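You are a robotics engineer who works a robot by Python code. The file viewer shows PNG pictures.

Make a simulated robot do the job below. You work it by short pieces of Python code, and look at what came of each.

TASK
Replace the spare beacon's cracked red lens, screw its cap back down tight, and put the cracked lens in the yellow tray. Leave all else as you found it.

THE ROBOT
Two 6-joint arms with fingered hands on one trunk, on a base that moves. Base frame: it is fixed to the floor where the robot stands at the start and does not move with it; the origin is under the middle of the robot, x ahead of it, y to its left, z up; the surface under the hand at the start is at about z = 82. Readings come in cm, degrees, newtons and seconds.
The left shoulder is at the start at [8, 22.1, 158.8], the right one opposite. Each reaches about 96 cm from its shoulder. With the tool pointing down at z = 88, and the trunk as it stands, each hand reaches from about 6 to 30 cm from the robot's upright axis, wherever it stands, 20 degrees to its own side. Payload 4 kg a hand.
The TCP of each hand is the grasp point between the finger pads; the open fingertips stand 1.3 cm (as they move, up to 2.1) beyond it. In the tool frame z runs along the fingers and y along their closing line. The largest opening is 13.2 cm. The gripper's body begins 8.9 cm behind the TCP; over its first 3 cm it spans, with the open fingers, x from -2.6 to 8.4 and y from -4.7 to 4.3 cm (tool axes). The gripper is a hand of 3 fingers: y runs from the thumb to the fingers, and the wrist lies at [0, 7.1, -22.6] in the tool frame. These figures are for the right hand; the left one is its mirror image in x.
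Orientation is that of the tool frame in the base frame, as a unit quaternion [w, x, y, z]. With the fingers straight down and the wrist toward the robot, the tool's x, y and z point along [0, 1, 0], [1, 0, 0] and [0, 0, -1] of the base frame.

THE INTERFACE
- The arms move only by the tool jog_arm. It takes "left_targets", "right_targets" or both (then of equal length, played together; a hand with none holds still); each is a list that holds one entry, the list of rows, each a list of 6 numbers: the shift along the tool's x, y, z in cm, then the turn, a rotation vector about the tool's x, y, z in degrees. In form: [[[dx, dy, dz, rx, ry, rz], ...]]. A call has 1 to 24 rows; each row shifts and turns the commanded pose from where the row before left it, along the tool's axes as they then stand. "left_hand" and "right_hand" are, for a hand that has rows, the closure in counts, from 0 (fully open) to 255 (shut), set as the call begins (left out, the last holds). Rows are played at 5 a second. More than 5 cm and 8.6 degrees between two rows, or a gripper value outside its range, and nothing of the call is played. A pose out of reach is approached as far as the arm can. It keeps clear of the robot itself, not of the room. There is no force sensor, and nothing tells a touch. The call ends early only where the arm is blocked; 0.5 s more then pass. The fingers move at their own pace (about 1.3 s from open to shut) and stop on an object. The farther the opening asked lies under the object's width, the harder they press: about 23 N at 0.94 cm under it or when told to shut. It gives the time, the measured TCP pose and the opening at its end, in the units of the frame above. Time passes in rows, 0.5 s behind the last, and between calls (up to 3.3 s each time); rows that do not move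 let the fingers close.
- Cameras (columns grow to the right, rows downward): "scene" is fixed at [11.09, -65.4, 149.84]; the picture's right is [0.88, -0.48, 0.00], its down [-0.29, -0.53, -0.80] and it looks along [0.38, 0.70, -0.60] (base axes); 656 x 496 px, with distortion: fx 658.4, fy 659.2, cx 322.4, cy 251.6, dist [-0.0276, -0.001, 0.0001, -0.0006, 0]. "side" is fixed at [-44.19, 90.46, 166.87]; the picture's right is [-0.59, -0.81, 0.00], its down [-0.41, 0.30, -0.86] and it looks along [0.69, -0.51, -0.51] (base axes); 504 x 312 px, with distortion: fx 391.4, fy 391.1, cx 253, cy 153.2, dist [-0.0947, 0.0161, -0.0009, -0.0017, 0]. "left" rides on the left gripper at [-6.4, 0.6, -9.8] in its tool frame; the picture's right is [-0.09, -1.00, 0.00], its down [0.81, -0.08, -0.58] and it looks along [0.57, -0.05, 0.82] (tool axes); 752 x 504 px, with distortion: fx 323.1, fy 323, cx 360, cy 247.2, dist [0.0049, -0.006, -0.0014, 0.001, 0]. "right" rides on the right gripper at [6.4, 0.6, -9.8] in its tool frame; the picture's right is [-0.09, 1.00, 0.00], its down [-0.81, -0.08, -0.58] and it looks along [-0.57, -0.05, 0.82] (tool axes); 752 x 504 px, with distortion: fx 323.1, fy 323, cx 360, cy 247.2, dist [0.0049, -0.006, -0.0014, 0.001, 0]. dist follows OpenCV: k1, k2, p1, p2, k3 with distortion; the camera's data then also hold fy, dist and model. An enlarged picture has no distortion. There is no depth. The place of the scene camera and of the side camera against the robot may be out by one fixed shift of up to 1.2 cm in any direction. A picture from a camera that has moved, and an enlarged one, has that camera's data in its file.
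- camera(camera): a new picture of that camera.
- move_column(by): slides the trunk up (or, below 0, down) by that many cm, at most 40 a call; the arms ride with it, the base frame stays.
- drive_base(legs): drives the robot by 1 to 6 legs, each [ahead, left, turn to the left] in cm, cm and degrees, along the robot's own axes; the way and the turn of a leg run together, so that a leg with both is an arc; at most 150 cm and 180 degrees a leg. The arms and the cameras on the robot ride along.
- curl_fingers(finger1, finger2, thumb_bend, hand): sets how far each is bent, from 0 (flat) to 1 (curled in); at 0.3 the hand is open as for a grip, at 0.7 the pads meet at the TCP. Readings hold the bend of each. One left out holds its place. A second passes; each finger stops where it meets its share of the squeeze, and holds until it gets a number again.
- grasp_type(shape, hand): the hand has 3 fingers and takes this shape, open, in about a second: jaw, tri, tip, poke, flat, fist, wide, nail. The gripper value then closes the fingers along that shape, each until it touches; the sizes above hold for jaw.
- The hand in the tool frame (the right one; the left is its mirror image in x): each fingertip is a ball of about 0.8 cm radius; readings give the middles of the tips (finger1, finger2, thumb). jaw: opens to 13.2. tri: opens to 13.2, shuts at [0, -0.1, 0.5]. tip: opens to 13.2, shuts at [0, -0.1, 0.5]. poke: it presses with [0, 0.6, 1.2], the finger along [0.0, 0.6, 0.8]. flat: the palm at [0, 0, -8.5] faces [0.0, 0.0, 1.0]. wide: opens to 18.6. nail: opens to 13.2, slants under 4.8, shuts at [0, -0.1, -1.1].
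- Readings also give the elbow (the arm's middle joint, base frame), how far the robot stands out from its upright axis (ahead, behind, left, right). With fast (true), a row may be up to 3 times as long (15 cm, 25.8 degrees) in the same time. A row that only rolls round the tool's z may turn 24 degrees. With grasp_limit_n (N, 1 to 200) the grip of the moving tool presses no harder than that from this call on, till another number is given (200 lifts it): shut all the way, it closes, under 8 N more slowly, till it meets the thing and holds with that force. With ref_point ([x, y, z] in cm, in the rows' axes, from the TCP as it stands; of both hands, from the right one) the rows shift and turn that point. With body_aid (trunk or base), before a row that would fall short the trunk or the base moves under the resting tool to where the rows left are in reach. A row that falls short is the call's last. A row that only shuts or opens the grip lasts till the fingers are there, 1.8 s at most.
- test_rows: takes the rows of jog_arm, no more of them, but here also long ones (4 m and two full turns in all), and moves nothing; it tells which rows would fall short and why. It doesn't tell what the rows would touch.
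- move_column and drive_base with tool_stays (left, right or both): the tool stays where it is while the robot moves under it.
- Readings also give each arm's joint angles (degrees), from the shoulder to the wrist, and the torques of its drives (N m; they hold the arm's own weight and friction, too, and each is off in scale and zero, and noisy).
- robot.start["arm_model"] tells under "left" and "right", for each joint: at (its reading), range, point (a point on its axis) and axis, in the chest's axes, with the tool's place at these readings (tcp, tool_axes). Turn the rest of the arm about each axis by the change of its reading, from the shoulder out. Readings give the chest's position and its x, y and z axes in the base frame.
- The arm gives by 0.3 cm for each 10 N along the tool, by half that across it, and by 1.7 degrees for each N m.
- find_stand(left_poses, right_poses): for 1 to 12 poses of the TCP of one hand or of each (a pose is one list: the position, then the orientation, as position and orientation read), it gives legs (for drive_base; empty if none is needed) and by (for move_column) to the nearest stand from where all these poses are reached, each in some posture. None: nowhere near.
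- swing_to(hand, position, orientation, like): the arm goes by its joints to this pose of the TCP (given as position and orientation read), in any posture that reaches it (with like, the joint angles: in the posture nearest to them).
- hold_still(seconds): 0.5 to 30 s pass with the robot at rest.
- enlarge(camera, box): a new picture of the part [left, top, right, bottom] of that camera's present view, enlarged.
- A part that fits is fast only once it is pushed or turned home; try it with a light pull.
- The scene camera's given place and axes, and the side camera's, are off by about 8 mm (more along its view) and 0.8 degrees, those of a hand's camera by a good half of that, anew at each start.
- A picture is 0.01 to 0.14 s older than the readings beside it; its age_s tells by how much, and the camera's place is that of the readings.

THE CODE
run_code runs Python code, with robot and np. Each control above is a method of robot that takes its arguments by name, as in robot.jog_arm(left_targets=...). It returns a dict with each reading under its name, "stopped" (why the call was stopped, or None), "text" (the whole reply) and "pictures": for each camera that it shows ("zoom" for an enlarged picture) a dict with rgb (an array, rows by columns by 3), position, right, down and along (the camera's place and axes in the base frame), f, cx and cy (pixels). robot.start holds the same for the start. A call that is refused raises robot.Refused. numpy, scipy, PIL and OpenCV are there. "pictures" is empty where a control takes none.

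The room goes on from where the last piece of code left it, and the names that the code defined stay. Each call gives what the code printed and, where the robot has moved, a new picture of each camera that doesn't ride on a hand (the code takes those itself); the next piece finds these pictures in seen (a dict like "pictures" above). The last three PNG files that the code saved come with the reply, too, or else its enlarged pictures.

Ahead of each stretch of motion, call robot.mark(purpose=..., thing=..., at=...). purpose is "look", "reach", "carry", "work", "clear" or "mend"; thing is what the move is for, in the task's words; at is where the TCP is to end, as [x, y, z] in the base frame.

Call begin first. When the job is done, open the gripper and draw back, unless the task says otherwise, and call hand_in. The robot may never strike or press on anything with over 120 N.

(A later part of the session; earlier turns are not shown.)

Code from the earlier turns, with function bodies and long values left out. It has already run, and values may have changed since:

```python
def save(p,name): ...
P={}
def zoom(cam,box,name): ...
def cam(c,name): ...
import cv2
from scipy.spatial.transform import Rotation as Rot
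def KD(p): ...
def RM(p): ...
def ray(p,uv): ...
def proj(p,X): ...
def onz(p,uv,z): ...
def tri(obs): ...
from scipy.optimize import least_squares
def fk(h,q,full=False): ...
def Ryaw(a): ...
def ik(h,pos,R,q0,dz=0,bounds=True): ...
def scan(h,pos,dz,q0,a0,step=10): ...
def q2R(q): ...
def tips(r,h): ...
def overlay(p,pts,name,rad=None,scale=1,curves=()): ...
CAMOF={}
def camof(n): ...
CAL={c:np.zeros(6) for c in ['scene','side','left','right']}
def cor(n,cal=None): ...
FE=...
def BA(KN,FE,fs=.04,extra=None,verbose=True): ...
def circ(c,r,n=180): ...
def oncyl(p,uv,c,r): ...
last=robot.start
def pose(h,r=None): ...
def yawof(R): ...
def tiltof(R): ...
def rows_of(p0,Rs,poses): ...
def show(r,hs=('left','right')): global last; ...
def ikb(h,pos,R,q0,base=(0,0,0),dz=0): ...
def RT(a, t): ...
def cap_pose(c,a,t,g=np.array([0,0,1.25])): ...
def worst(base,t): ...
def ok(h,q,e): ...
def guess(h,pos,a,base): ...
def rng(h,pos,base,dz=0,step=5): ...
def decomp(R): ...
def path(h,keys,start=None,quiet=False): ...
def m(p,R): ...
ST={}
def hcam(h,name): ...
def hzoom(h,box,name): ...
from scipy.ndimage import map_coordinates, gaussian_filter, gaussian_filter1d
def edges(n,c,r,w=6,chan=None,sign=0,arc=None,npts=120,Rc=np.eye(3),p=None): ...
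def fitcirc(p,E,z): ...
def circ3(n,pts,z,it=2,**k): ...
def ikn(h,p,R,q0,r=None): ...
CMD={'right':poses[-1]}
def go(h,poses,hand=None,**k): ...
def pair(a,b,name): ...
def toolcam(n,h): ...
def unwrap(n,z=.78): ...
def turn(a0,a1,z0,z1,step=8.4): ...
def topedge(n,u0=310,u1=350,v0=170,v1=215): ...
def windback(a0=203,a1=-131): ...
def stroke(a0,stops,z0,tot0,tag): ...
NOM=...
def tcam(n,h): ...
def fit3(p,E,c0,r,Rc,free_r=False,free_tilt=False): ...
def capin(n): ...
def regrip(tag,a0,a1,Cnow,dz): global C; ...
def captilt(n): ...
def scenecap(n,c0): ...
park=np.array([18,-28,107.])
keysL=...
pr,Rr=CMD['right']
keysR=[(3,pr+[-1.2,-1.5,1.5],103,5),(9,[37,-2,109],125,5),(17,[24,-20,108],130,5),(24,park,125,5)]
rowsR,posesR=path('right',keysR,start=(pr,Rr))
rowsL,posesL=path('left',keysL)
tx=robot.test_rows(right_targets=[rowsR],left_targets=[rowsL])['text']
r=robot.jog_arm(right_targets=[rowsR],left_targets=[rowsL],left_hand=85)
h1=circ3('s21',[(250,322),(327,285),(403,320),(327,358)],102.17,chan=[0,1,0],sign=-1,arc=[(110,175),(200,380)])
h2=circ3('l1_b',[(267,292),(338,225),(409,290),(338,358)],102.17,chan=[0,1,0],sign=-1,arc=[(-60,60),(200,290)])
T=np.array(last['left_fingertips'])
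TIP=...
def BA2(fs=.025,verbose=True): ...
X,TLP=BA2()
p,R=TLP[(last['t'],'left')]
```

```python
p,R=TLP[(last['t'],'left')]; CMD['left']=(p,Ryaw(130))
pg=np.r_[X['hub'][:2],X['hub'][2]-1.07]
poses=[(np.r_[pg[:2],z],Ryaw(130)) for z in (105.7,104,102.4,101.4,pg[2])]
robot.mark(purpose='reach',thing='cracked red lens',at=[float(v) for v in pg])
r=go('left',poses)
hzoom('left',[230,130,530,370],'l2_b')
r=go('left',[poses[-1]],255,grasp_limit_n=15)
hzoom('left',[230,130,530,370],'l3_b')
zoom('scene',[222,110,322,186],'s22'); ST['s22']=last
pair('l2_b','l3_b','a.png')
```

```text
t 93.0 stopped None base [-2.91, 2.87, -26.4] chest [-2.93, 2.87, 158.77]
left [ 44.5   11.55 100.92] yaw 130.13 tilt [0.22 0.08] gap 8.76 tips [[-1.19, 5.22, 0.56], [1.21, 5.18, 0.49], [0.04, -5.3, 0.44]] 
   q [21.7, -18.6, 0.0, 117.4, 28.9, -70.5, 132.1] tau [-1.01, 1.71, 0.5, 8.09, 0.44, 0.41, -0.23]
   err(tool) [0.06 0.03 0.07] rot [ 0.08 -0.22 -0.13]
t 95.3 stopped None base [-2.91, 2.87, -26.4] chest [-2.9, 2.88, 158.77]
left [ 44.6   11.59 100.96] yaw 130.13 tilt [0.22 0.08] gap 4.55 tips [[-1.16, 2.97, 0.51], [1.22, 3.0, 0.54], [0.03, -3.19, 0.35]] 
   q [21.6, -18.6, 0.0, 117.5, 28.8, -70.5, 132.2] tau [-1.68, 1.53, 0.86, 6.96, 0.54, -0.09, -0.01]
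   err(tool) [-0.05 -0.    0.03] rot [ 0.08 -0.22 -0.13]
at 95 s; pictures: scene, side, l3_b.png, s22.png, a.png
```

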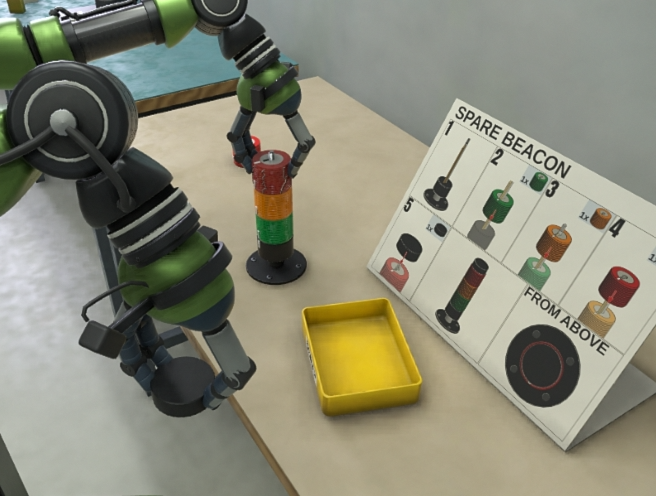

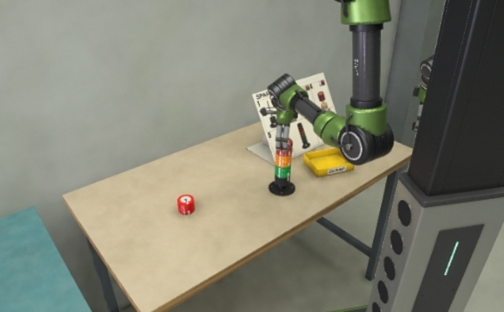

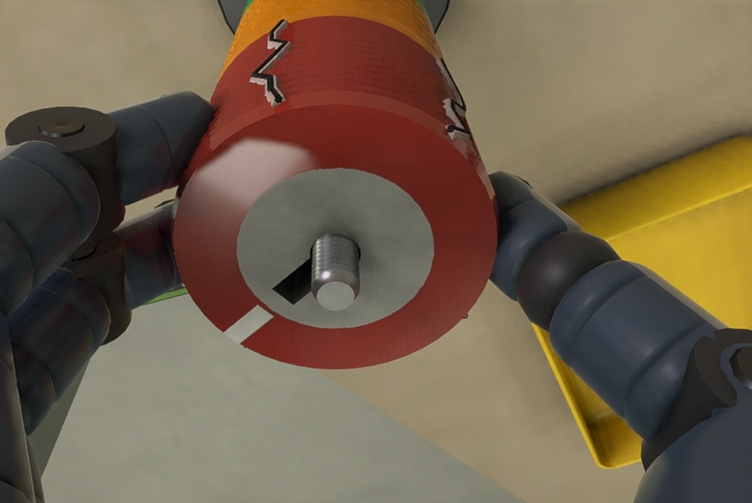

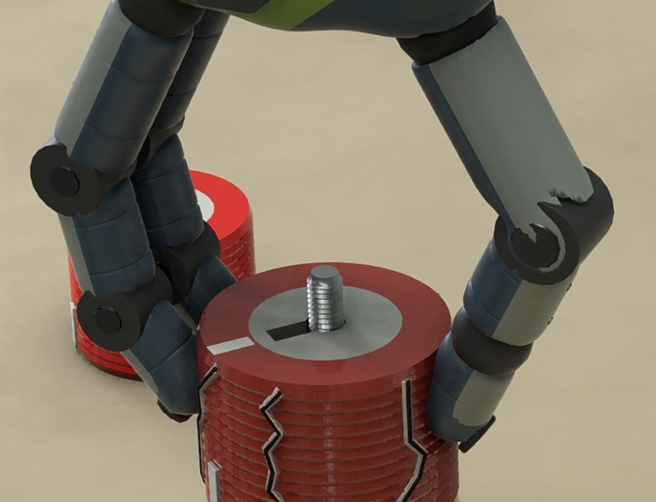

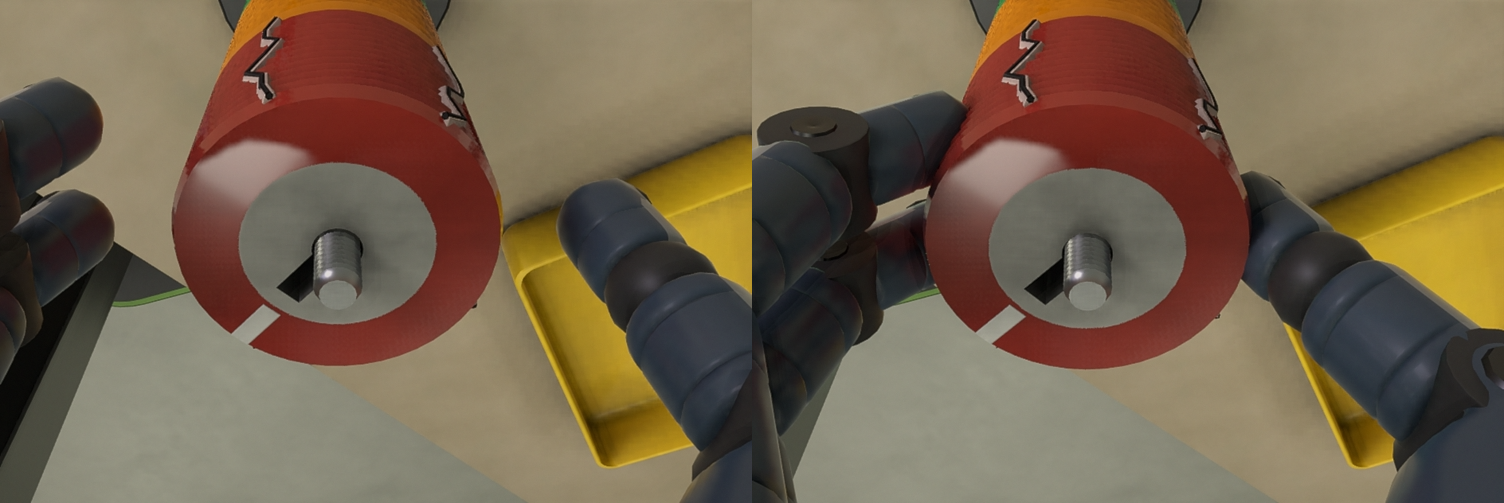

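```python
GRIP=dict(cmd=CMD['left'],meas=pose('left'))
poses=[(pg+[0,0,d],Ryaw(130)) for d in (.4,1.3,2.6,4,5.4,6.6,7.4)]
robot.mark(purpose='carry',thing='cracked red lens',at=[float(v) for v in poses[-1][0]])
r=go('left',poses)
hzoom('left',[230,60,530,370],'l4_b')
zoom('scene',[212,90,342,210],'s23'); ST['s23']=last
zoom('side',[244,110,328,162],'d23'); ST['d23']=last
```

```text
t 97.3 stopped None base [-2.91, 2.87, -26.4] chest [-2.92, 2.87, 158.77]
left [ 44.54  11.49 108.44] yaw 130.13 tilt [0.22 0.08] gap 4.54 tips [[-1.16, 2.97, 0.51], [1.22, 3.0, 0.54], [0.03, -3.19, 0.35]] 
   q [21.7, -16.7, 0.0, 128.7, 27.3, -82.1, 138.5] tau [-0.79, 3.4, 0.63, 7.53, 0.35, 0.3, -0.24]
   err(tool) [ 0.06 -0.04 -0.05] rot [ 0.08 -0.22 -0.13]
at 97 s; pictures: scene, side, l4_b.png, s23.png, d23.png
```

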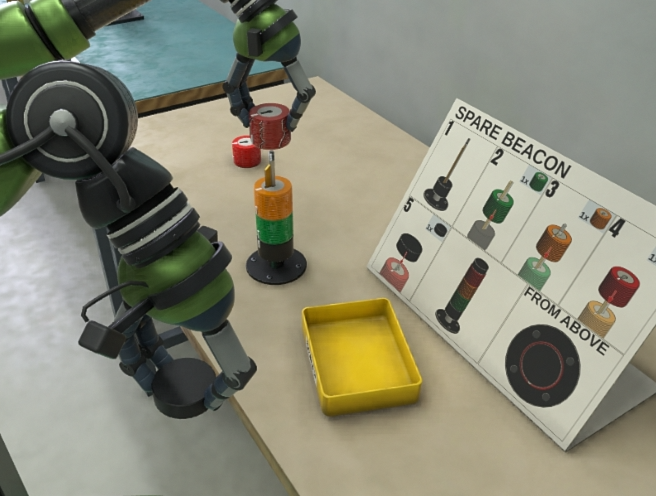

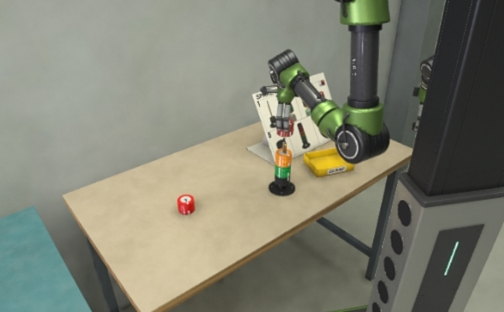

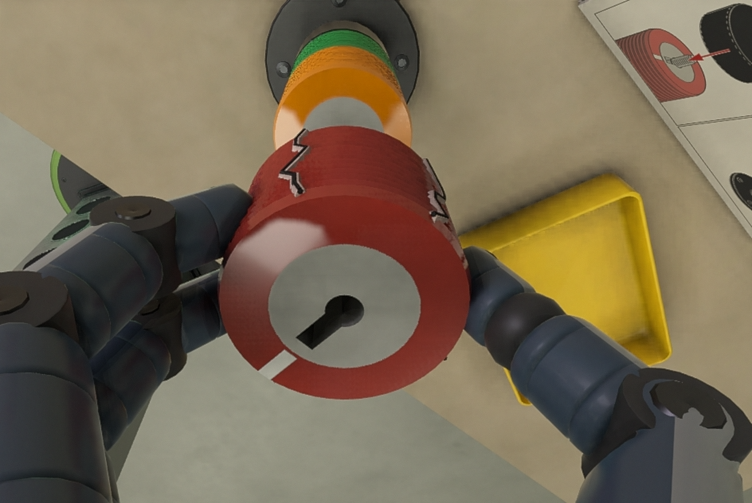

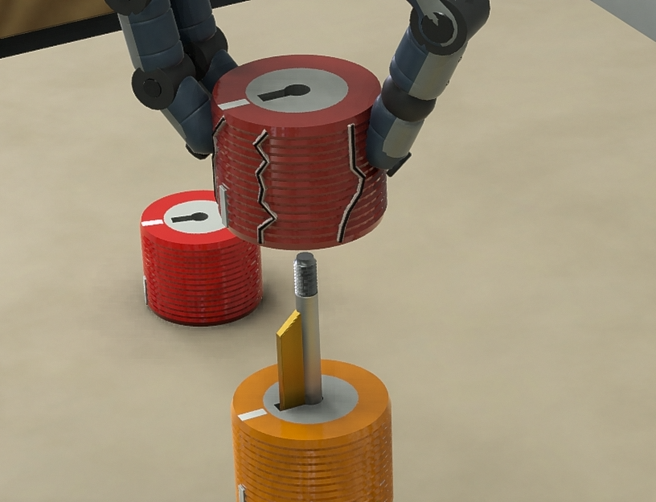

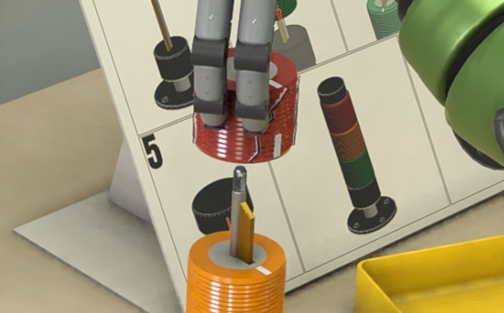

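```python
hzoom('left',[290,190,450,330],'l4_z')
def Rn(x):
    n=np.array([x[0],x[1],1.]); n/=np.linalg.norm(n); a=np.cross([0,0,1.],n); return Rot.from_rotvec(a).as_matrix()
def markdir(n,p,c,Rc,a0,span=25,lo=1.9,hi=2.6,chan=(0,.5,.5)):
    g=P[n]['rgb'].astype(float)@np.array(chan); aa=np.arange(a0-span,a0+span,.1); res=[]
    for r in np.linspace(lo,hi,8):
        u=proj(p,c+r*np.c_[np.cos(np.radians(aa)),np.sin(np.radians(aa)),0*aa]@Rc.T)
        v=map_coordinates(g,[u[:,1],u[:,0]],order=1); d=gaussian_filter1d(v,6,order=1)
        res.append((aa[np.argmax(d)]+aa[np.argmin(d)])/2)
    return float(np.median(res)),float(np.std(res))
def lensin(n,c0=(0,0,-1.07),a0=36,tilt=True,w0=25,hubarc=None):
    """lens top in the left tool frame: centre, tilt, direction of the mark (from tool x toward tool y)"""
    p=tcam(n,'left'); c=np.array(c0,float); Rc=np.eye(3)
    for w in (w0,8,4):
        E=edges(n,c,1.715,w=w,sign=-1,chan=[-.5,1,.5],npts=240,Rc=Rc,p=p,arc=hubarc or [(a0+14,a0+346)]); c,e=fit3(p,E,c,1.715,np.eye(3))
    x,e2=fit3(p,E,c,1.715,np.eye(3),free_tilt=True)
    return c,round(e,4),x[:3],np.degrees(x[3:]),round(e2,4),markdir(n,p,c,Rc,a0)
for n in ['l2_b','l3_b','l4_b','l4_z']: print(n,*lensin(n))
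print('l1',*lensin('l1_b',(-.14,-.03,4.65),w0=10))
for n,c,a in [('s21',X['hub'],184),('s22',X['hub'],181),('s21',X['lens'],169),('s_top',X['lens'],169),('s23',np.r_[X['hub'][:2],97.5],184)]: print(n,markdir(n,cor(n),c,np.eye(3),a))
p=dict(tcam('r1_l','right')); pp,RR=TLP[(4.8,'right')]
for k in ('right','down','along'): p[k]=RR@p[k]
p['position']=pp+RR@p['position']; print('r1_l',markdir('r1_l',p,X['lens'],np.eye(3),169))
for n,uv in [('s23',(277,333)),('d23',(255,218))]: pass
print('key corner',tri([(cor('s23'),(278.5,335)),(cor('d23'),(252.5,220))]))
TRAY=np.mean([onz(cor('s_tray'),uv,85.95) for uv in [(140,95),(421,62),(533,343),(207,391)]],0); print('tray',TRAY,'card corner',onz(cor('scene0'),(565,450),82.4))
keys=[(3,[44.6,6.5,108.6],122,0),(7,[45,-5.5,102],103,0),(10,[45.2,-11.5,93],96,0),(13,[45.2,-12.5,87.2],95,0),(15,[45.2,-12.5,85.75],95,0)]
rows,posesT=path('left',keys,start=CMD['left']); print(robot.test_rows(left_targets=[rows])['text'])
```

```text
l2_b [-0.02 -0.   -1.19] 0.0034 [-0.02 -0.   -1.18] [0.16 0.29] 0.0027 (36.399999999999906, 0.033071891388307184)
l3_b [ 0.07  0.03 -1.21] 0.0046 [ 0.07  0.02 -1.2 ] [0.16 0.47] 0.0038 (39.9249999999999, 0.03479852726768837)
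l4_b [ 0.1   0.03 -1.18] 0.0004 [ 0.1   0.03 -1.18] [-0.01  0.09] 0.0014 (40.0499999999999, 0.02420614591379498)
l4_z [ 0.1   0.02 -1.19] 0.0032 [ 0.1   0.02 -1.18] [-0.   -0.07] 0.0031 (39.949999999999896, 0.02165063509461179)
l1 [-0.09 -0.05  4.73] 0.0065 [-0.08 -0.05  4.78] [0.96 0.75] 0.0051 (36.79999999999991, 0.05829611908180587)
s21 (183.5499999999986, 0.09921567416491786)
s22 (181.39999999999856, 0.11301963325014815)
s21 (168.24999999999864, 0.16758859597239037)
s_top (168.32499999999862, 0.17499999999998192)
s23 (180.39999999999878, 0.1363589014329364)
r1_l (167.92499999999865, 0.054486236794245545)
key corner (array([ 43.34,  11.48, 100.41]), [0.07, 0.07])
tray [ 45.24 -13.56  85.95] card corner [ 60.08 -37.99  82.4 ]
left rows 15 max step 4.01 5.36
every row is in reach
left fingertips at the last pose, as now bent (base frame): [[46.2, -9.6, 85.4], [43.8, -9.7, 85.4], [45.5, -15.6, 85.6]]
at 97 s; pictures: scene, side, l4_z.png
```

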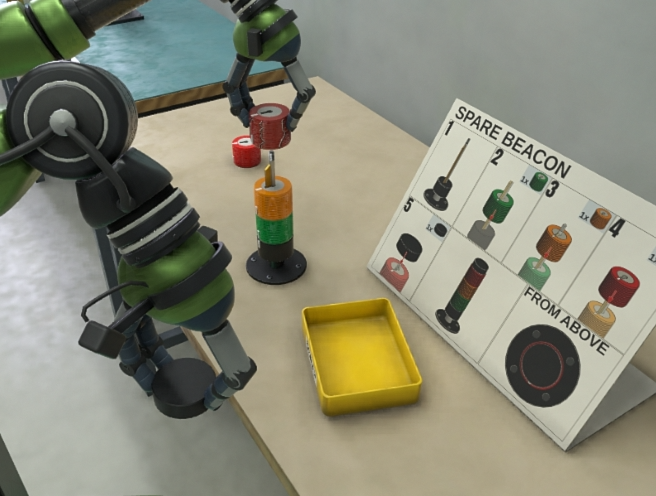

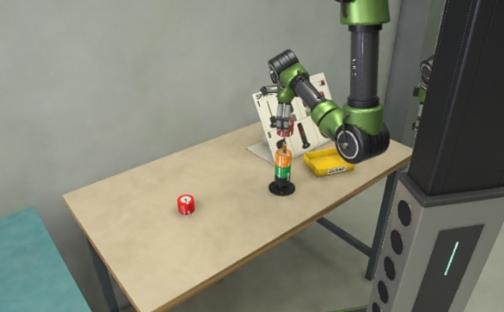

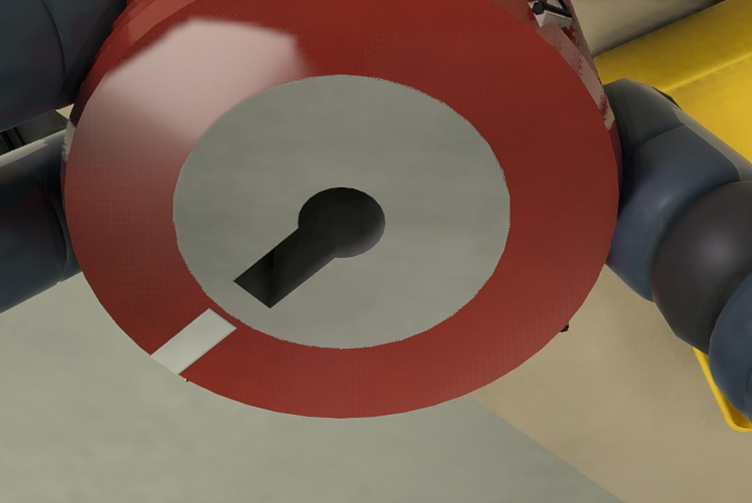

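```python
keys=[(3,[44.6,6.5,108.6],122,0),(7,[45,-5.5,102],103,0),(10,[45.2,-11.5,93],96,0),(13,[45.2,-12.5,87.0],95,0),(15,[45.2,-12.5,85.68],95,0)]
rows,poses=path('left',keys,start=CMD['left'])
robot.mark(purpose='carry',thing='cracked red lens',at=[45.2,-12.5,85.68])
r=go('left',poses)
hzoom('left',[130,30,630,370],'l5_b'); print(lensin('l5_b',(.1,.03,-1.18),40,w0=8))
zoom('scene',[280,270,440,430],'s24'); ST['s24']=last
```

```text
left rows 15 max step 4.0 5.36
t 100.8 stopped None base [-2.91, 2.87, -26.4] chest [-2.87, 2.87, 158.87]
left [ 45.17 -12.54  85.77] yaw 95.27 tilt [ 0.01 -0.23] gap 4.54 tips [[-1.16, 2.97, 0.51], [1.22, 3.0, 0.54], [0.03, -3.19, 0.35]] 
   q [-12.3, 5.6, 0.0, 67.8, 37.6, -49.6, 115.2] tau [-1.73, 9.44, 0.36, 6.48, 0.29, 0.15, -0.07]
   err(tool) [ 0.03 -0.04 -0.09] rot [ 0.23  0.01 -0.27]
(array([ 0.1 ,  0.02, -1.18]), np.float64(0.0001), array([ 0.1 ,  0.02, -1.18]), array([-0.02, -0.16]), np.float64(0.0017), (39.79999999999991, 0.03479852726768566))
at 101 s; pictures: scene, side, l5_b.png, s24.png
```

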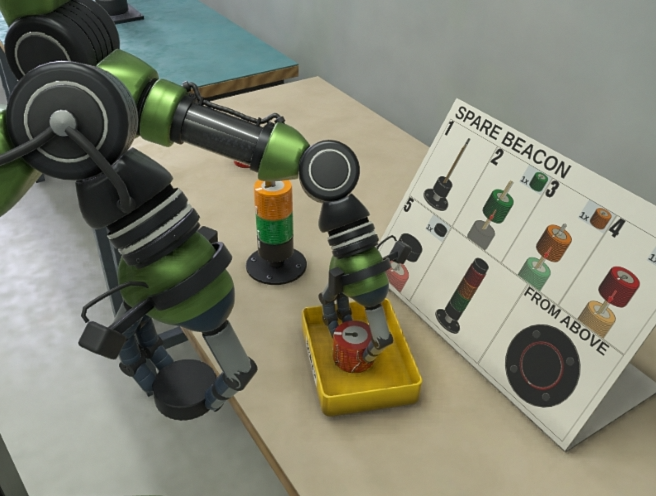

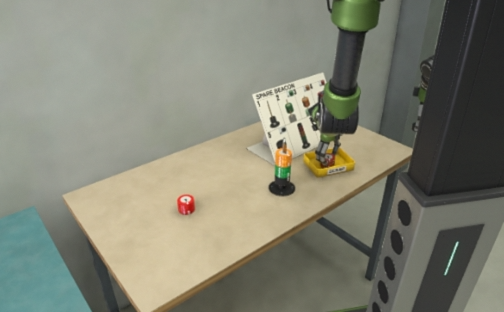

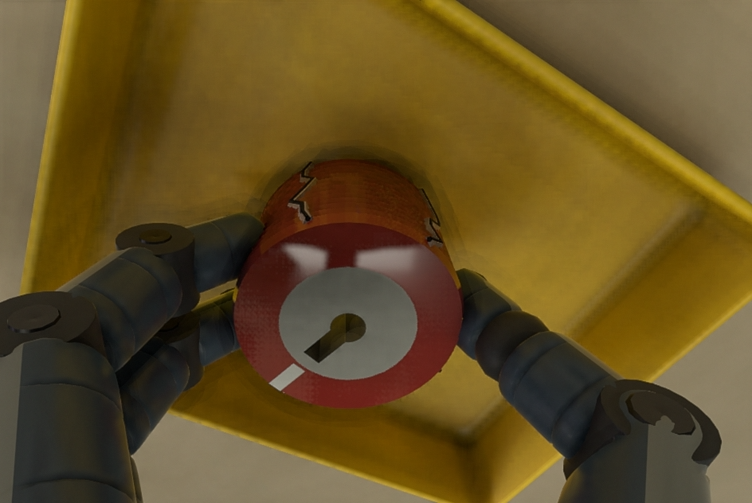

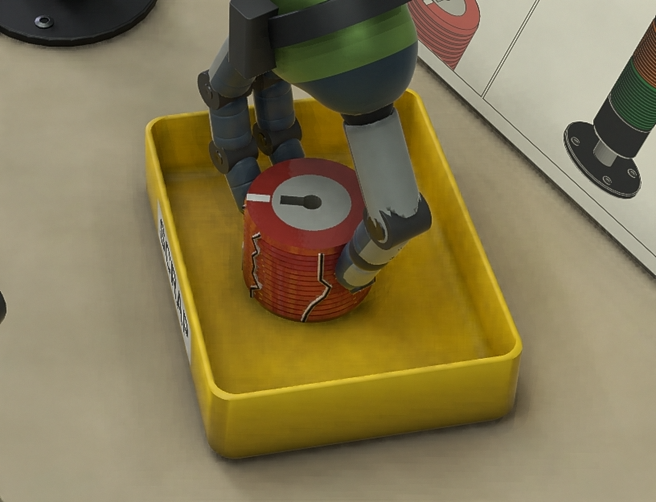

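```python
p1,R1=CMD['left']
robot.mark(purpose='clear',thing='cracked red lens',at=[float(v) for v in p1+[0,0,6]])
YS=114.6; NAT=np.array([.1,.025,0]); ps=X['lens']-Ryaw(YS)@NAT
p2=p1-[0,0,.12]
keys=[(2,p2+[0,0,4],95,0),(4,[45.6,-10.5,97.5],96,0),(7,[46.8,-2,106.5],99,0),(11,[49,14,108],104,0),(15,[52,31.5,103],110,0),(19,[53.9,44.5,94.3],114,0),(21,[ps[0],ps[1],91.2],YS,0)]
rows,poses=path('left',keys,start=(p2,R1)); poses=[(p2,R1)]*3+poses
pts=np.array([[x,y,z] for x in(-2,0,2) for y in(-6,0,6) for z in(1.3,-3)])
print('rod clearance',min(np.min(np.hypot(np.linalg.norm((p+pts@R.T)[:,:2]-X['hub'][:2],axis=1),np.maximum((p+pts@R.T)[:,2]-103.3,0))) for p,R in poses))
tx=robot.test_rows(left_targets=[rows_of(*CMD['left'],poses)])['text']; print(tx); assert 'every row' in tx
r=go('left',poses[:1]); 
r=go('left',poses[1:5],100) if False else None
```

```text
left rows 21 max step 4.83 1.6
rod clearance 3.0427604864567086
every row is in reach
left fingertips at the last pose, as now bent (base frame): [[54.1, 49.3, 90.6], [51.9, 48.4, 90.6], [55.5, 43.3, 90.9]]
t 101.3 stopped None base [-2.91, 2.87, -26.4] chest [-2.88, 2.87, 158.87]
left [ 45.18 -12.56  85.74] yaw 95.27 tilt [ 0.01 -0.23] gap 4.54 tips [[-1.16, 2.97, 0.51], [1.22, 3.0, 0.54], [0.03, -3.19, 0.35]] 
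   q [-12.4, 5.7, 0.0, 67.6, 37.6, -49.6, 115.2] tau [-1.44, 8.43, 0.69, 5.55, 0.32, 0.23, -0.19]
   err(tool) [ 0.03 -0.06 -0.18] rot [ 0.23  0.01 -0.27]
at 101 s; pictures: scene, side
```

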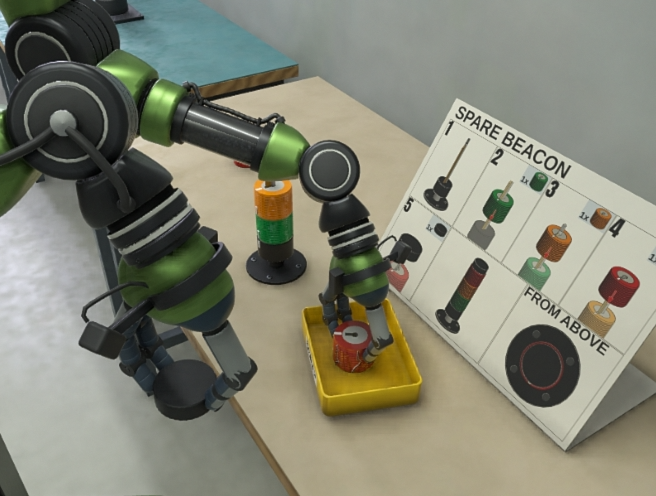

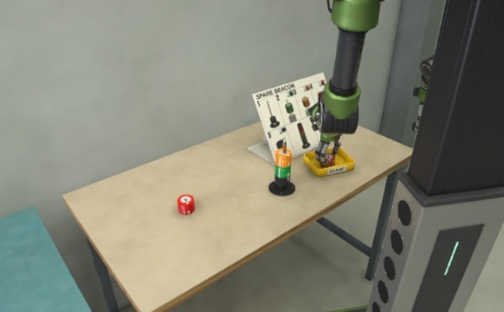

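```python
robot.mark(purpose='reach',thing='spare red lens',at=[float(v) for v in poses[-1][0]])
r=go('left',poses[1:],100)
hzoom('left',[230,60,530,300],'l6_b'); print(lensin('l6_b',(.1,.03,4.6),36.5,w0=18))
zoom('scene',[195,90,305,190],'s25'); ST['s25']=last
zoom('scene',[280,270,440,430],'s25t')
```

```text
t 107.6 stopped None base [-2.91, 2.87, -26.4] chest [-2.81, 3.08, 158.82]
left [54.28 46.32 91.02] yaw 114.37 tilt [ 0.16 -0.2 ] gap 7.79 tips [[-1.24, 4.77, 0.51], [1.21, 4.77, 0.42], [-0.04, -4.91, 0.42]] 
   q [68.5, 22.2, 0.0, 54.2, 38.0, -90.5, 67.7] tau [-1.67, 13.47, 0.9, 6.62, 0.51, -0.19, -0.24]
   err(tool) [-0.1   0.11  0.18] rot [ 0.25 -0.06  0.23]
(array([-0.09,  0.19,  3.52]), np.float64(0.0348), array([-0.12,  0.2 ,  3.42]), array([-0.78,  1.81]), np.float64(0.0324), (29.099999999999937, 6.951638183730485))
at 108 s; pictures: scene, side, l6_b.png, s25.png, s25t.png
```

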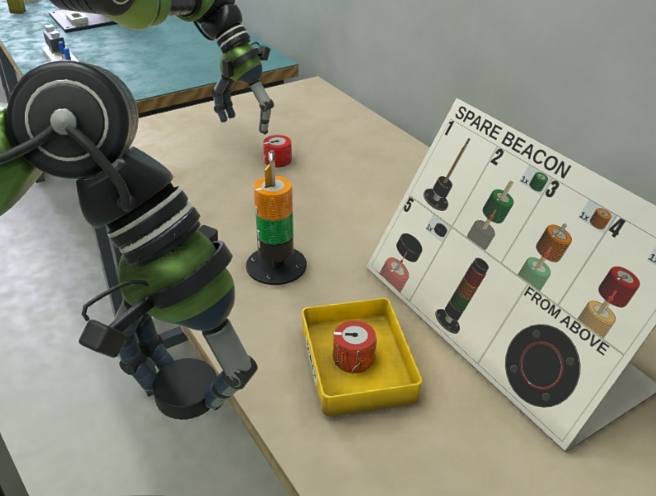

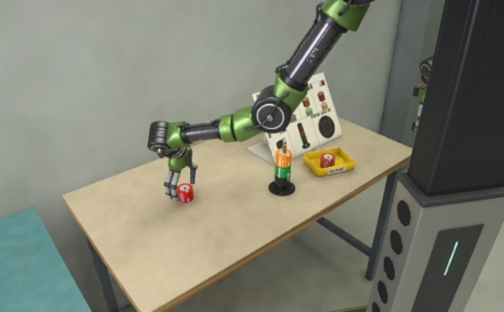

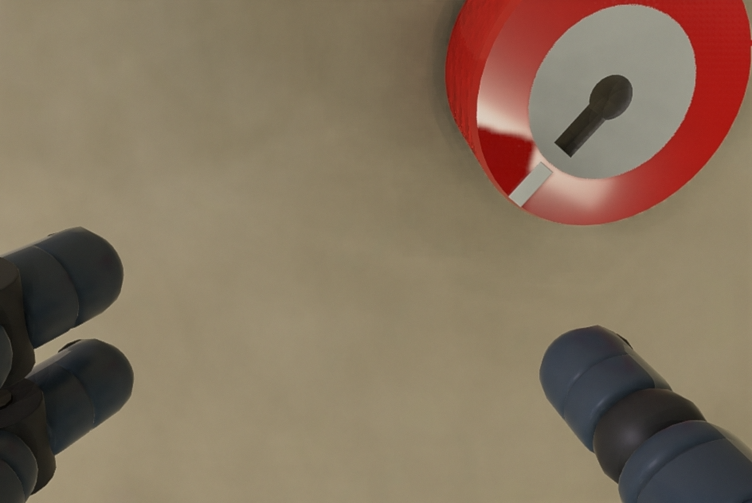

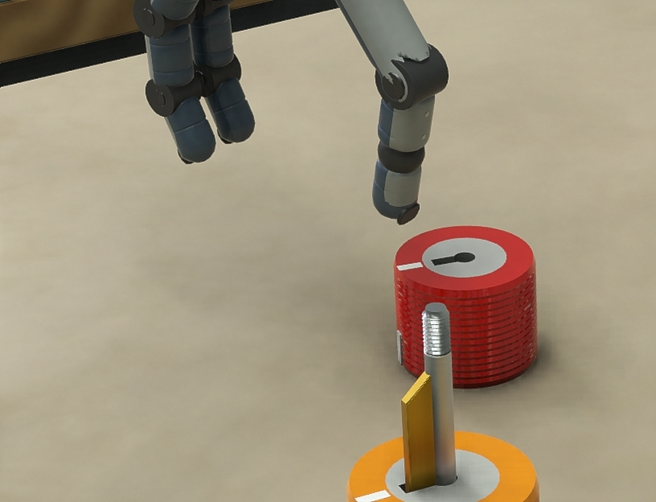

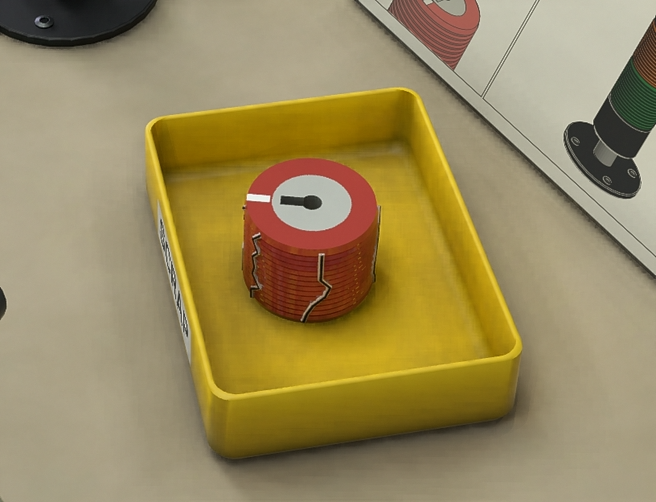

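```python
hzoom('left',[380,20,560,190],'l6_z')
zoom('scene',[250,120,310,175],'s26'); ST['s26']=last
zoom('side',[150,165,234,217],'d26'); ST['d26']=last
p=tcam('l6_b','left'); c0=onz(p,(611,97),4.5)
c,e,c2,tl,e2,md=lensin('l6_z',c0,36.5,w0=14); print(c,e,c2,tl,md)
pm,Rm=pose('left'); W=pm+Rm@c; print('world',W,'mark',yawof(Rm)+90-md[0])
s=circ3('s25',[(422,258),(464,238),(506,257),(464,277)],86.51,chan=[0,1,0],sign=-1); print(markdir('s25',cor('s25'),s[0],np.eye(3),170))
```

```text
[-4.23 -5.42  4.52] 0.0041 [-4.22 -5.46  4.64] [ 0.78 -1.37] (31.82499999999993, 8.428930833741578)
world [60.38 43.12 86.53] mark 172.54854247795902
s25 [59.83 43.48 86.51] r 1.727 res 0.002 120
(172.34999999999843, 0.2521780125228927)
at 108 s; pictures: l6_z.png, s26.png, d26.png
```

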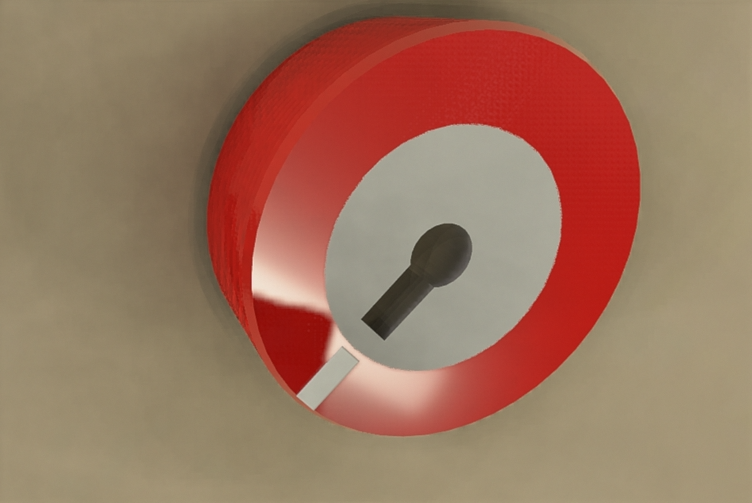

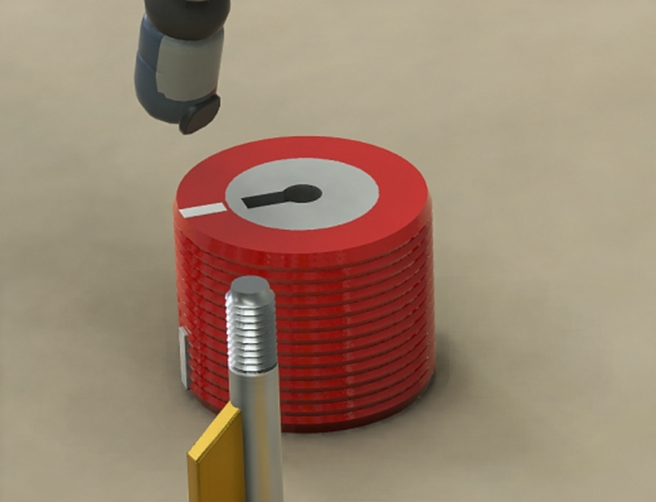

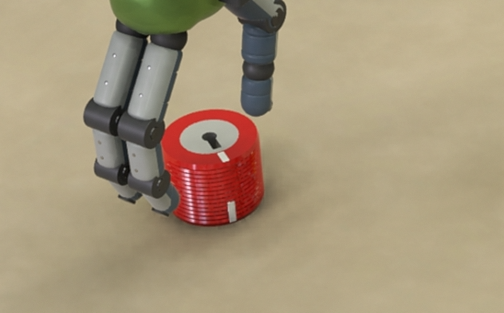

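```python
s=circ3('s26',[(226,195),(302,158),(378,193),(302,230)],86.51,chan=[0,1,0],sign=-1); print(markdir('s26',cor('s26'),s[0],np.eye(3),170))
print('l6_b',lensin('l6_b',c0,34,w0=14))
hzoom('left',[380,20,560,190],'l6_z2'); print('l6_z2',lensin('l6_z2',c,34,w0=14))
zoom('scene',[250,120,310,175],'s26b'); ST['s26b']=last
s=circ3('s26b',[(226,195),(302,158),(378,193),(302,230)],86.51,chan=[0,1,0],sign=-1)
s2=circ3('d26',[(180,137),(209,120),(239,137),(209,154)],86.51,chan=[0,1,0],sign=-1,w=3)
print(robot.camera(camera='side')['t'])
```

```text
s26 [59.83 43.45 86.51] r 1.721 res 0.002 120
(172.29999999999845, 0.13693063937627856)
l6_b (array([-4.23, -5.41,  4.51]), np.float64(0.0055), array([-4.22, -5.47,  4.67]), array([ 1.07, -1.75]), np.float64(0.0054), (31.77499999999992, 6.438382827814739))
l6_z2 (array([-4.23, -5.42,  4.52]), np.float64(0.0042), array([-4.22, -5.46,  4.63]), array([ 0.75, -1.32]), np.float64(0.0046), (31.79999999999992, 6.442288874111413))
s26b [59.83 43.45 86.51] r 1.721 res 0.001 120
d26 [60.43 43.23 86.51] r 1.74 res 0.001 120
Traceback (most recent call last):
  File "code57", line 8, in <module>
    print(robot.camera(camera='side')['t'])
          ~~~~~~~~~~~~~~~~~~~~~~~~~~~^^^^^
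KeyError: 't'
at 108 s; pictures: l6_z2.png, s26b.png
```

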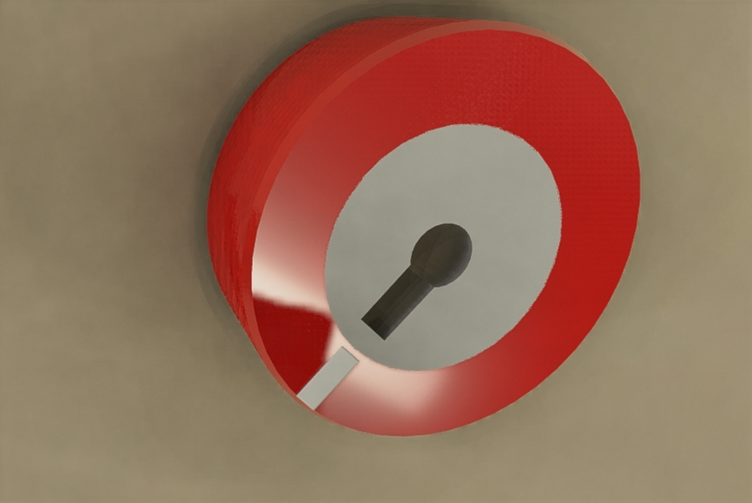

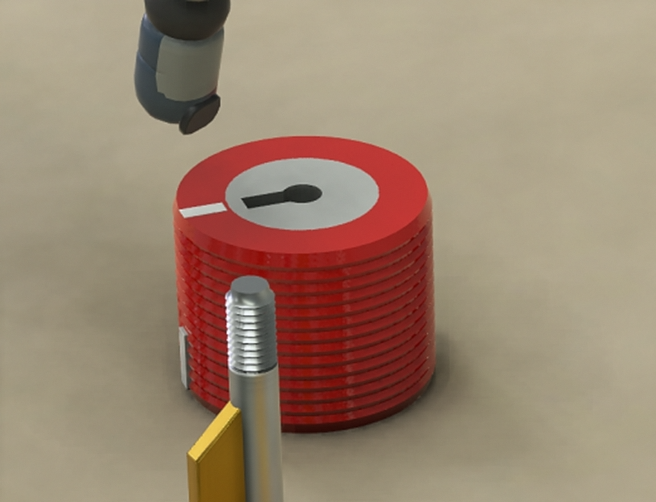

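```python
print(proj(cor('s26'),X['rod']),proj(cor('s25'),X['rod']))
print({k:v for k,v in P['s26'].items() if k!='rgb'})
overlay(cor('s25'),tips(last,'left'),'a.png',.8,curves=[circ(W,1.715)])
overlay(cor('d26'),tips(last,'left'),'b.png',.8,scale=2,curves=[circ(W,1.715)])
print(circ3('s21',[(103,211),(158,184),(214,208),(158,236)],86.51,chan=[0,1,0],sign=-1))
print(circ3('d_lens',[(185,146),(215,127),(245,145),(215,165)],86.51,chan=[0,1,0],sign=-1,w=3))
```

```text
[[249.53 285.52]] [[435.54 307.87]]
{'position': array([ 11.09, -65.4 , 149.84]), 'right': array([ 0.88, -0.48,  0.  ]), 'down': array([-0.29, -0.53, -0.8 ]), 'along': array([ 0.38,  0.7 , -0.6 ]), 'f': 5996.5, 'cx': 714.3, 'cy': 1198.9, 'age_s': 0.076}
s21 [54.12 46.16 86.51] r 1.723 res 0.001 120
(array([54.12, 46.16, 86.51]), np.float64(1.7231978034254634), (np.float64(157.98), np.float64(209.45)))
d_lens [54.27 46.13 86.51] r 1.74 res 0.001 120
(array([54.26, 46.13, 86.51]), np.float64(1.73983428462643), (np.float64(214.39), np.float64(145.17)))
at 108 s; pictures: a.png, b.png
```

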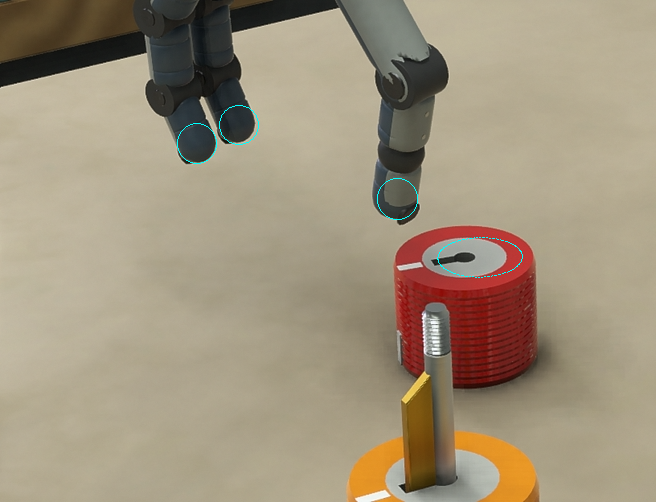

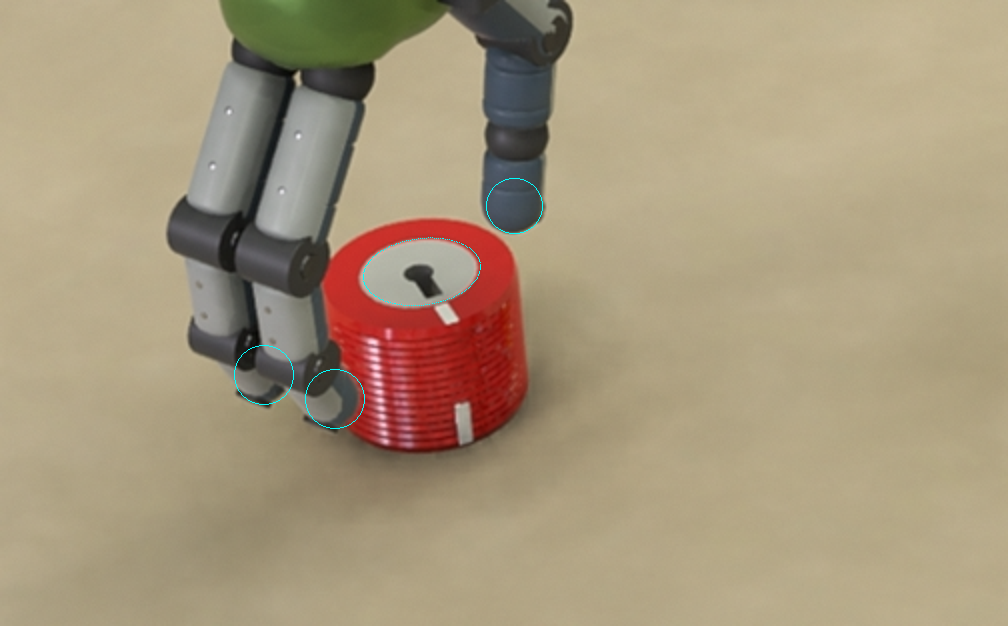

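```python
print({n:P[n]['age_s'] for n in ['s25','s26','d26','l6_b','l6_z']})
robot.mark(purpose='look',thing='spare red lens',at=[float(v) for v in pose('left')[0]])
r=robot.hold_still(seconds=1.0); show(r,['left'])
hcam('left','l7'); CAMOF['l7']='left'
zoom('scene',[240,110,340,190],'s27'); ST['s27']=last
zoom('side',[150,155,234,207],'d27'); ST['d27']=last
```

```text
{'s25': 0.076, 's26': 0.076, 'd26': 0.057, 'l6_b': 0.053, 'l6_z': 0.053}
t 108.6 stopped None base [-2.91, 2.87, -26.4] chest [-2.79, 3.1, 158.82]
left [54.31 46.33 91.  ] yaw 114.37 tilt [ 0.16 -0.2 ] gap 7.79 tips [[-1.24, 4.77, 0.51], [1.21, 4.77, 0.42], [-0.04, -4.91, 0.42]] 
   q [68.5, 22.2, 0.0, 54.1, 38.0, -90.5, 67.7] tau [-0.75, 13.49, 0.05, 6.98, 0.45, -0.23, -0.18]
at 109 s; pictures: scene, side, l7.png, s27.png, d27.png
```

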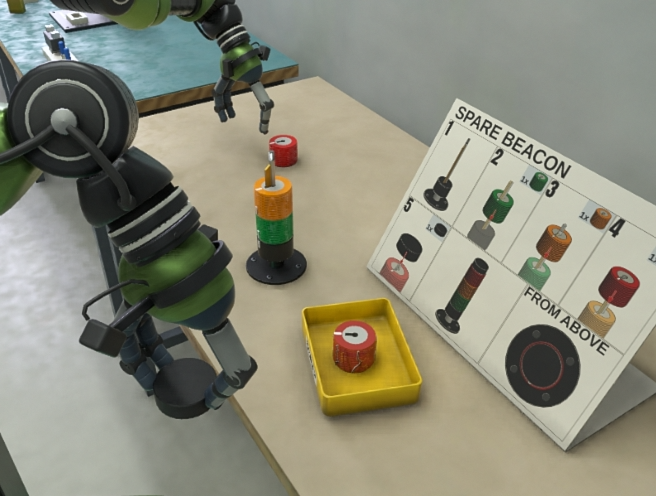

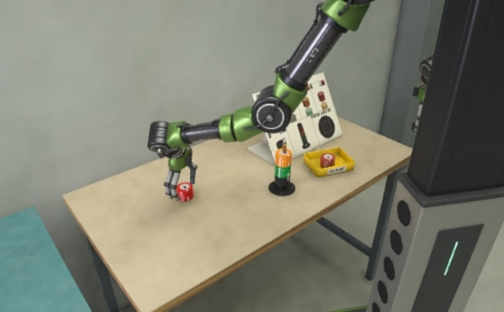

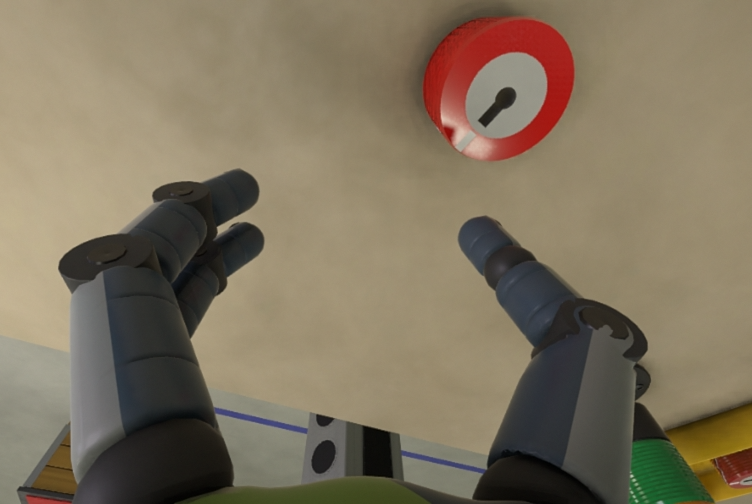

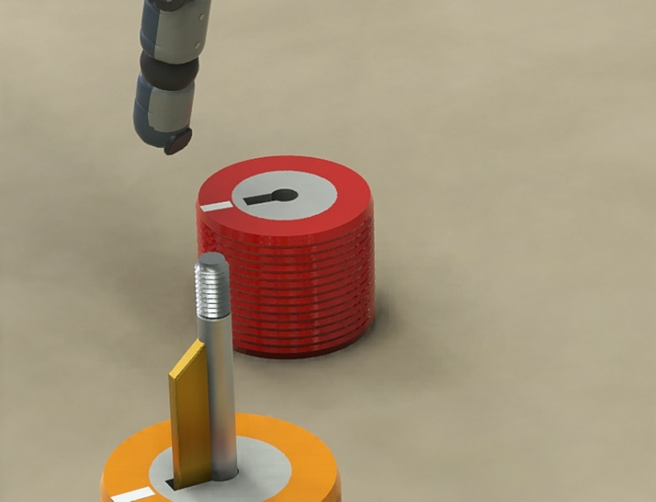

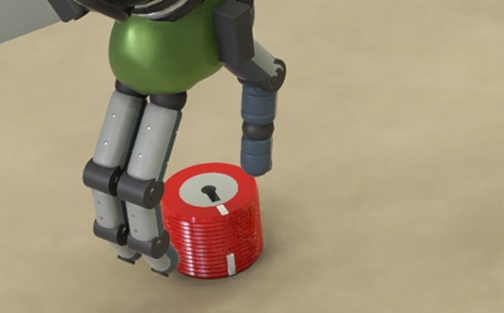

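```python
hzoom('left',[410,5,590,175],'l7_z')
c0=onz(tcam('l7','left'),(506,97),4.5)
c,e,c2,tl,e2,md=lensin('l7_z',c0,32,w0=14); print(c,e,c2,tl,md)
pm,Rm=pose('left'); W=pm+Rm@c; print('world',W,'mark',yawof(Rm)+90-md[0])
s=circ3('s27',[(232,196),(284,171),(337,195),(284,220)],86.51,chan=[0,1,0],sign=-1); ms=markdir('s27',cor('s27'),s[0],np.eye(3),172); print(ms)
s2=circ3('d27',[(179,190),(208,173),(238,190),(208,207)],86.51,chan=[0,1,0],sign=-1,w=3)
YS=ms[0]+36.5-90; print('yaw',YS)
for y in [YS,YS+5,YS+10]:
    q,e=ikn('left',np.r_[W[:2],85.35],Ryaw(y),last['left_joint angles']); print(y,q,e)
poses=[(np.r_[W[:2],90],Ryaw(YS)),(np.r_[W[:2],85.35],Ryaw(YS))]
print(robot.test_rows(left_targets=[rows_of(pm,Rm,poses)])['text'])
```

```text
[-4.61 -5.87  4.48] 0.0036 [-4.61 -5.88  4.51] [ 0.35 -0.25] (35.9999999999999, 9.811789385096855)
world [60.95 42.87 86.55] mark 168.37354247795906
s27 [60.91 42.97 86.51] r 1.721 res 0.001 120
(172.37499999999855, 0.16955824957812313)
d27 [61.05 42.91 86.51] r 1.74 res 0.001 120
yaw 118.87499999999855
118.87499999999855 [ 60.78  40.1    0.    12.14  44.87 -64.4   59.96] 0.8128649601170903
123.87499999999855 [ 60.85  39.84   0.    12.14  46.6  -61.78  62.92] 0.4360531921641981
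128.87499999999855 [ 60.87  39.57   0.    12.14  48.23 -59.04  65.89] 0.056672241136628866
left hand would fall short: row 2 (row 2: the arm is stretched; short by 1.2 cm and 0.0 degrees; the last pose is in reach with the trunk moved by -10.0 cm; with body_aid the robot looks for a place from which the rows are in reach)
left fingertips at the last pose, as now bent (base frame): [[59.6, 47.5, 85.0], [57.5, 46.3, 85.0], [63.3, 38.4, 85.1]]
at 109 s; pictures: scene, side, l7_z.png
```

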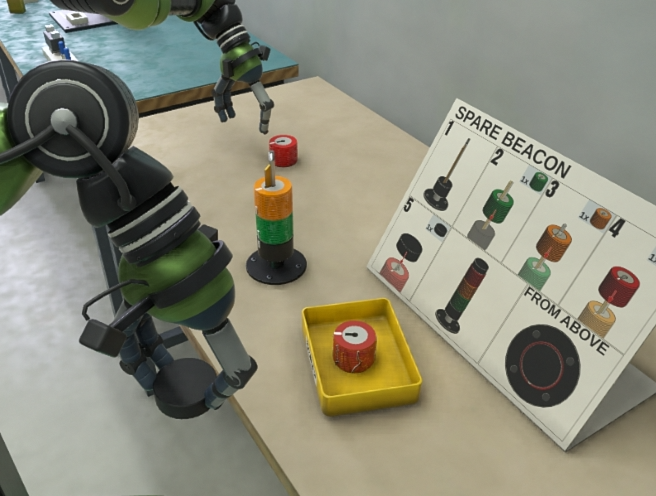

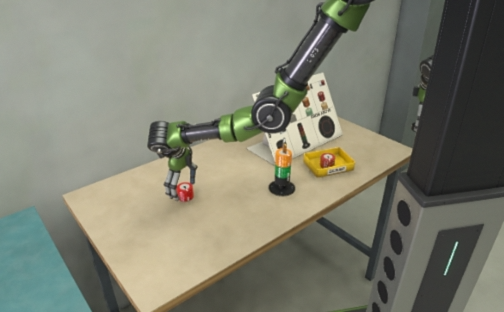

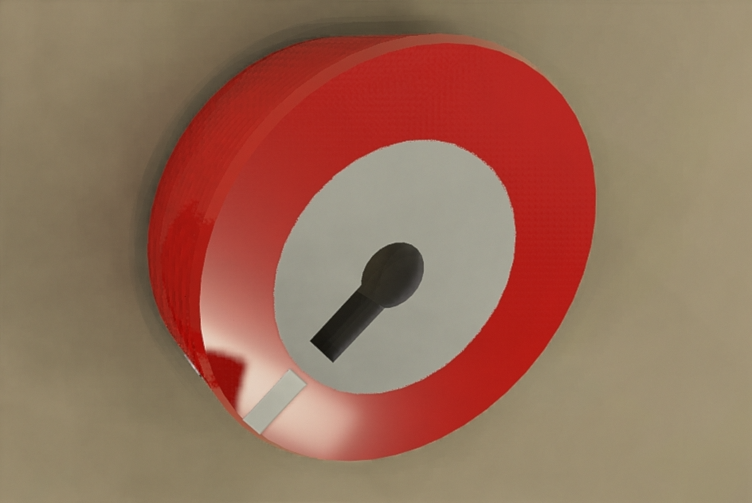

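```python
CMD['left']=(pm,Rm)
ps=np.r_[(W-Ryaw(YS)@NAT)[:2],91.0]
rows,poses=path('left',[(2,pm+.45*(ps-pm),116.5,0),(5,ps,YS,0)],start=(pm,Rm))
robot.mark(purpose='reach',thing='spare red lens',at=[float(ps[0]),float(ps[1]),85.35])
r=go('left',poses,90)
hzoom('left',[230,60,530,300],'l8_b'); o=lensin('l8_b',(.1,.03,4.5),36.5,w0=14); print(o)
```

```text
left rows 5 max step 1.77 1.14
t 110.3 stopped None base [-2.91, 2.87, -26.4] chest [-2.78, 3.09, 158.82]
left [61.04 42.9  90.93] yaw 119.07 tilt [-0.33 -0.09] gap 8.28 tips [[-1.23, 4.99, 0.53], [1.19, 5.06, 0.47], [-0.02, -5.18, 0.45]] 
   q [60.9, 29.0, 0.0, 43.2, 40.4, -80.0, 74.6] tau [-1.33, 14.94, 0.59, 6.3, 0.58, -0.14, -0.24]
   err(tool) [0.   0.01 0.07] rot [-0.09  0.33 -0.2 ]
(array([ 0.15, -0.02,  4.41]), np.float64(0.006), array([ 0.14, -0.02,  4.38]), array([-0.6 ,  0.55]), np.float64(0.0036), (36.42499999999991, 0.04330127018922204))
at 110 s; pictures: scene, side, l8_b.png
```

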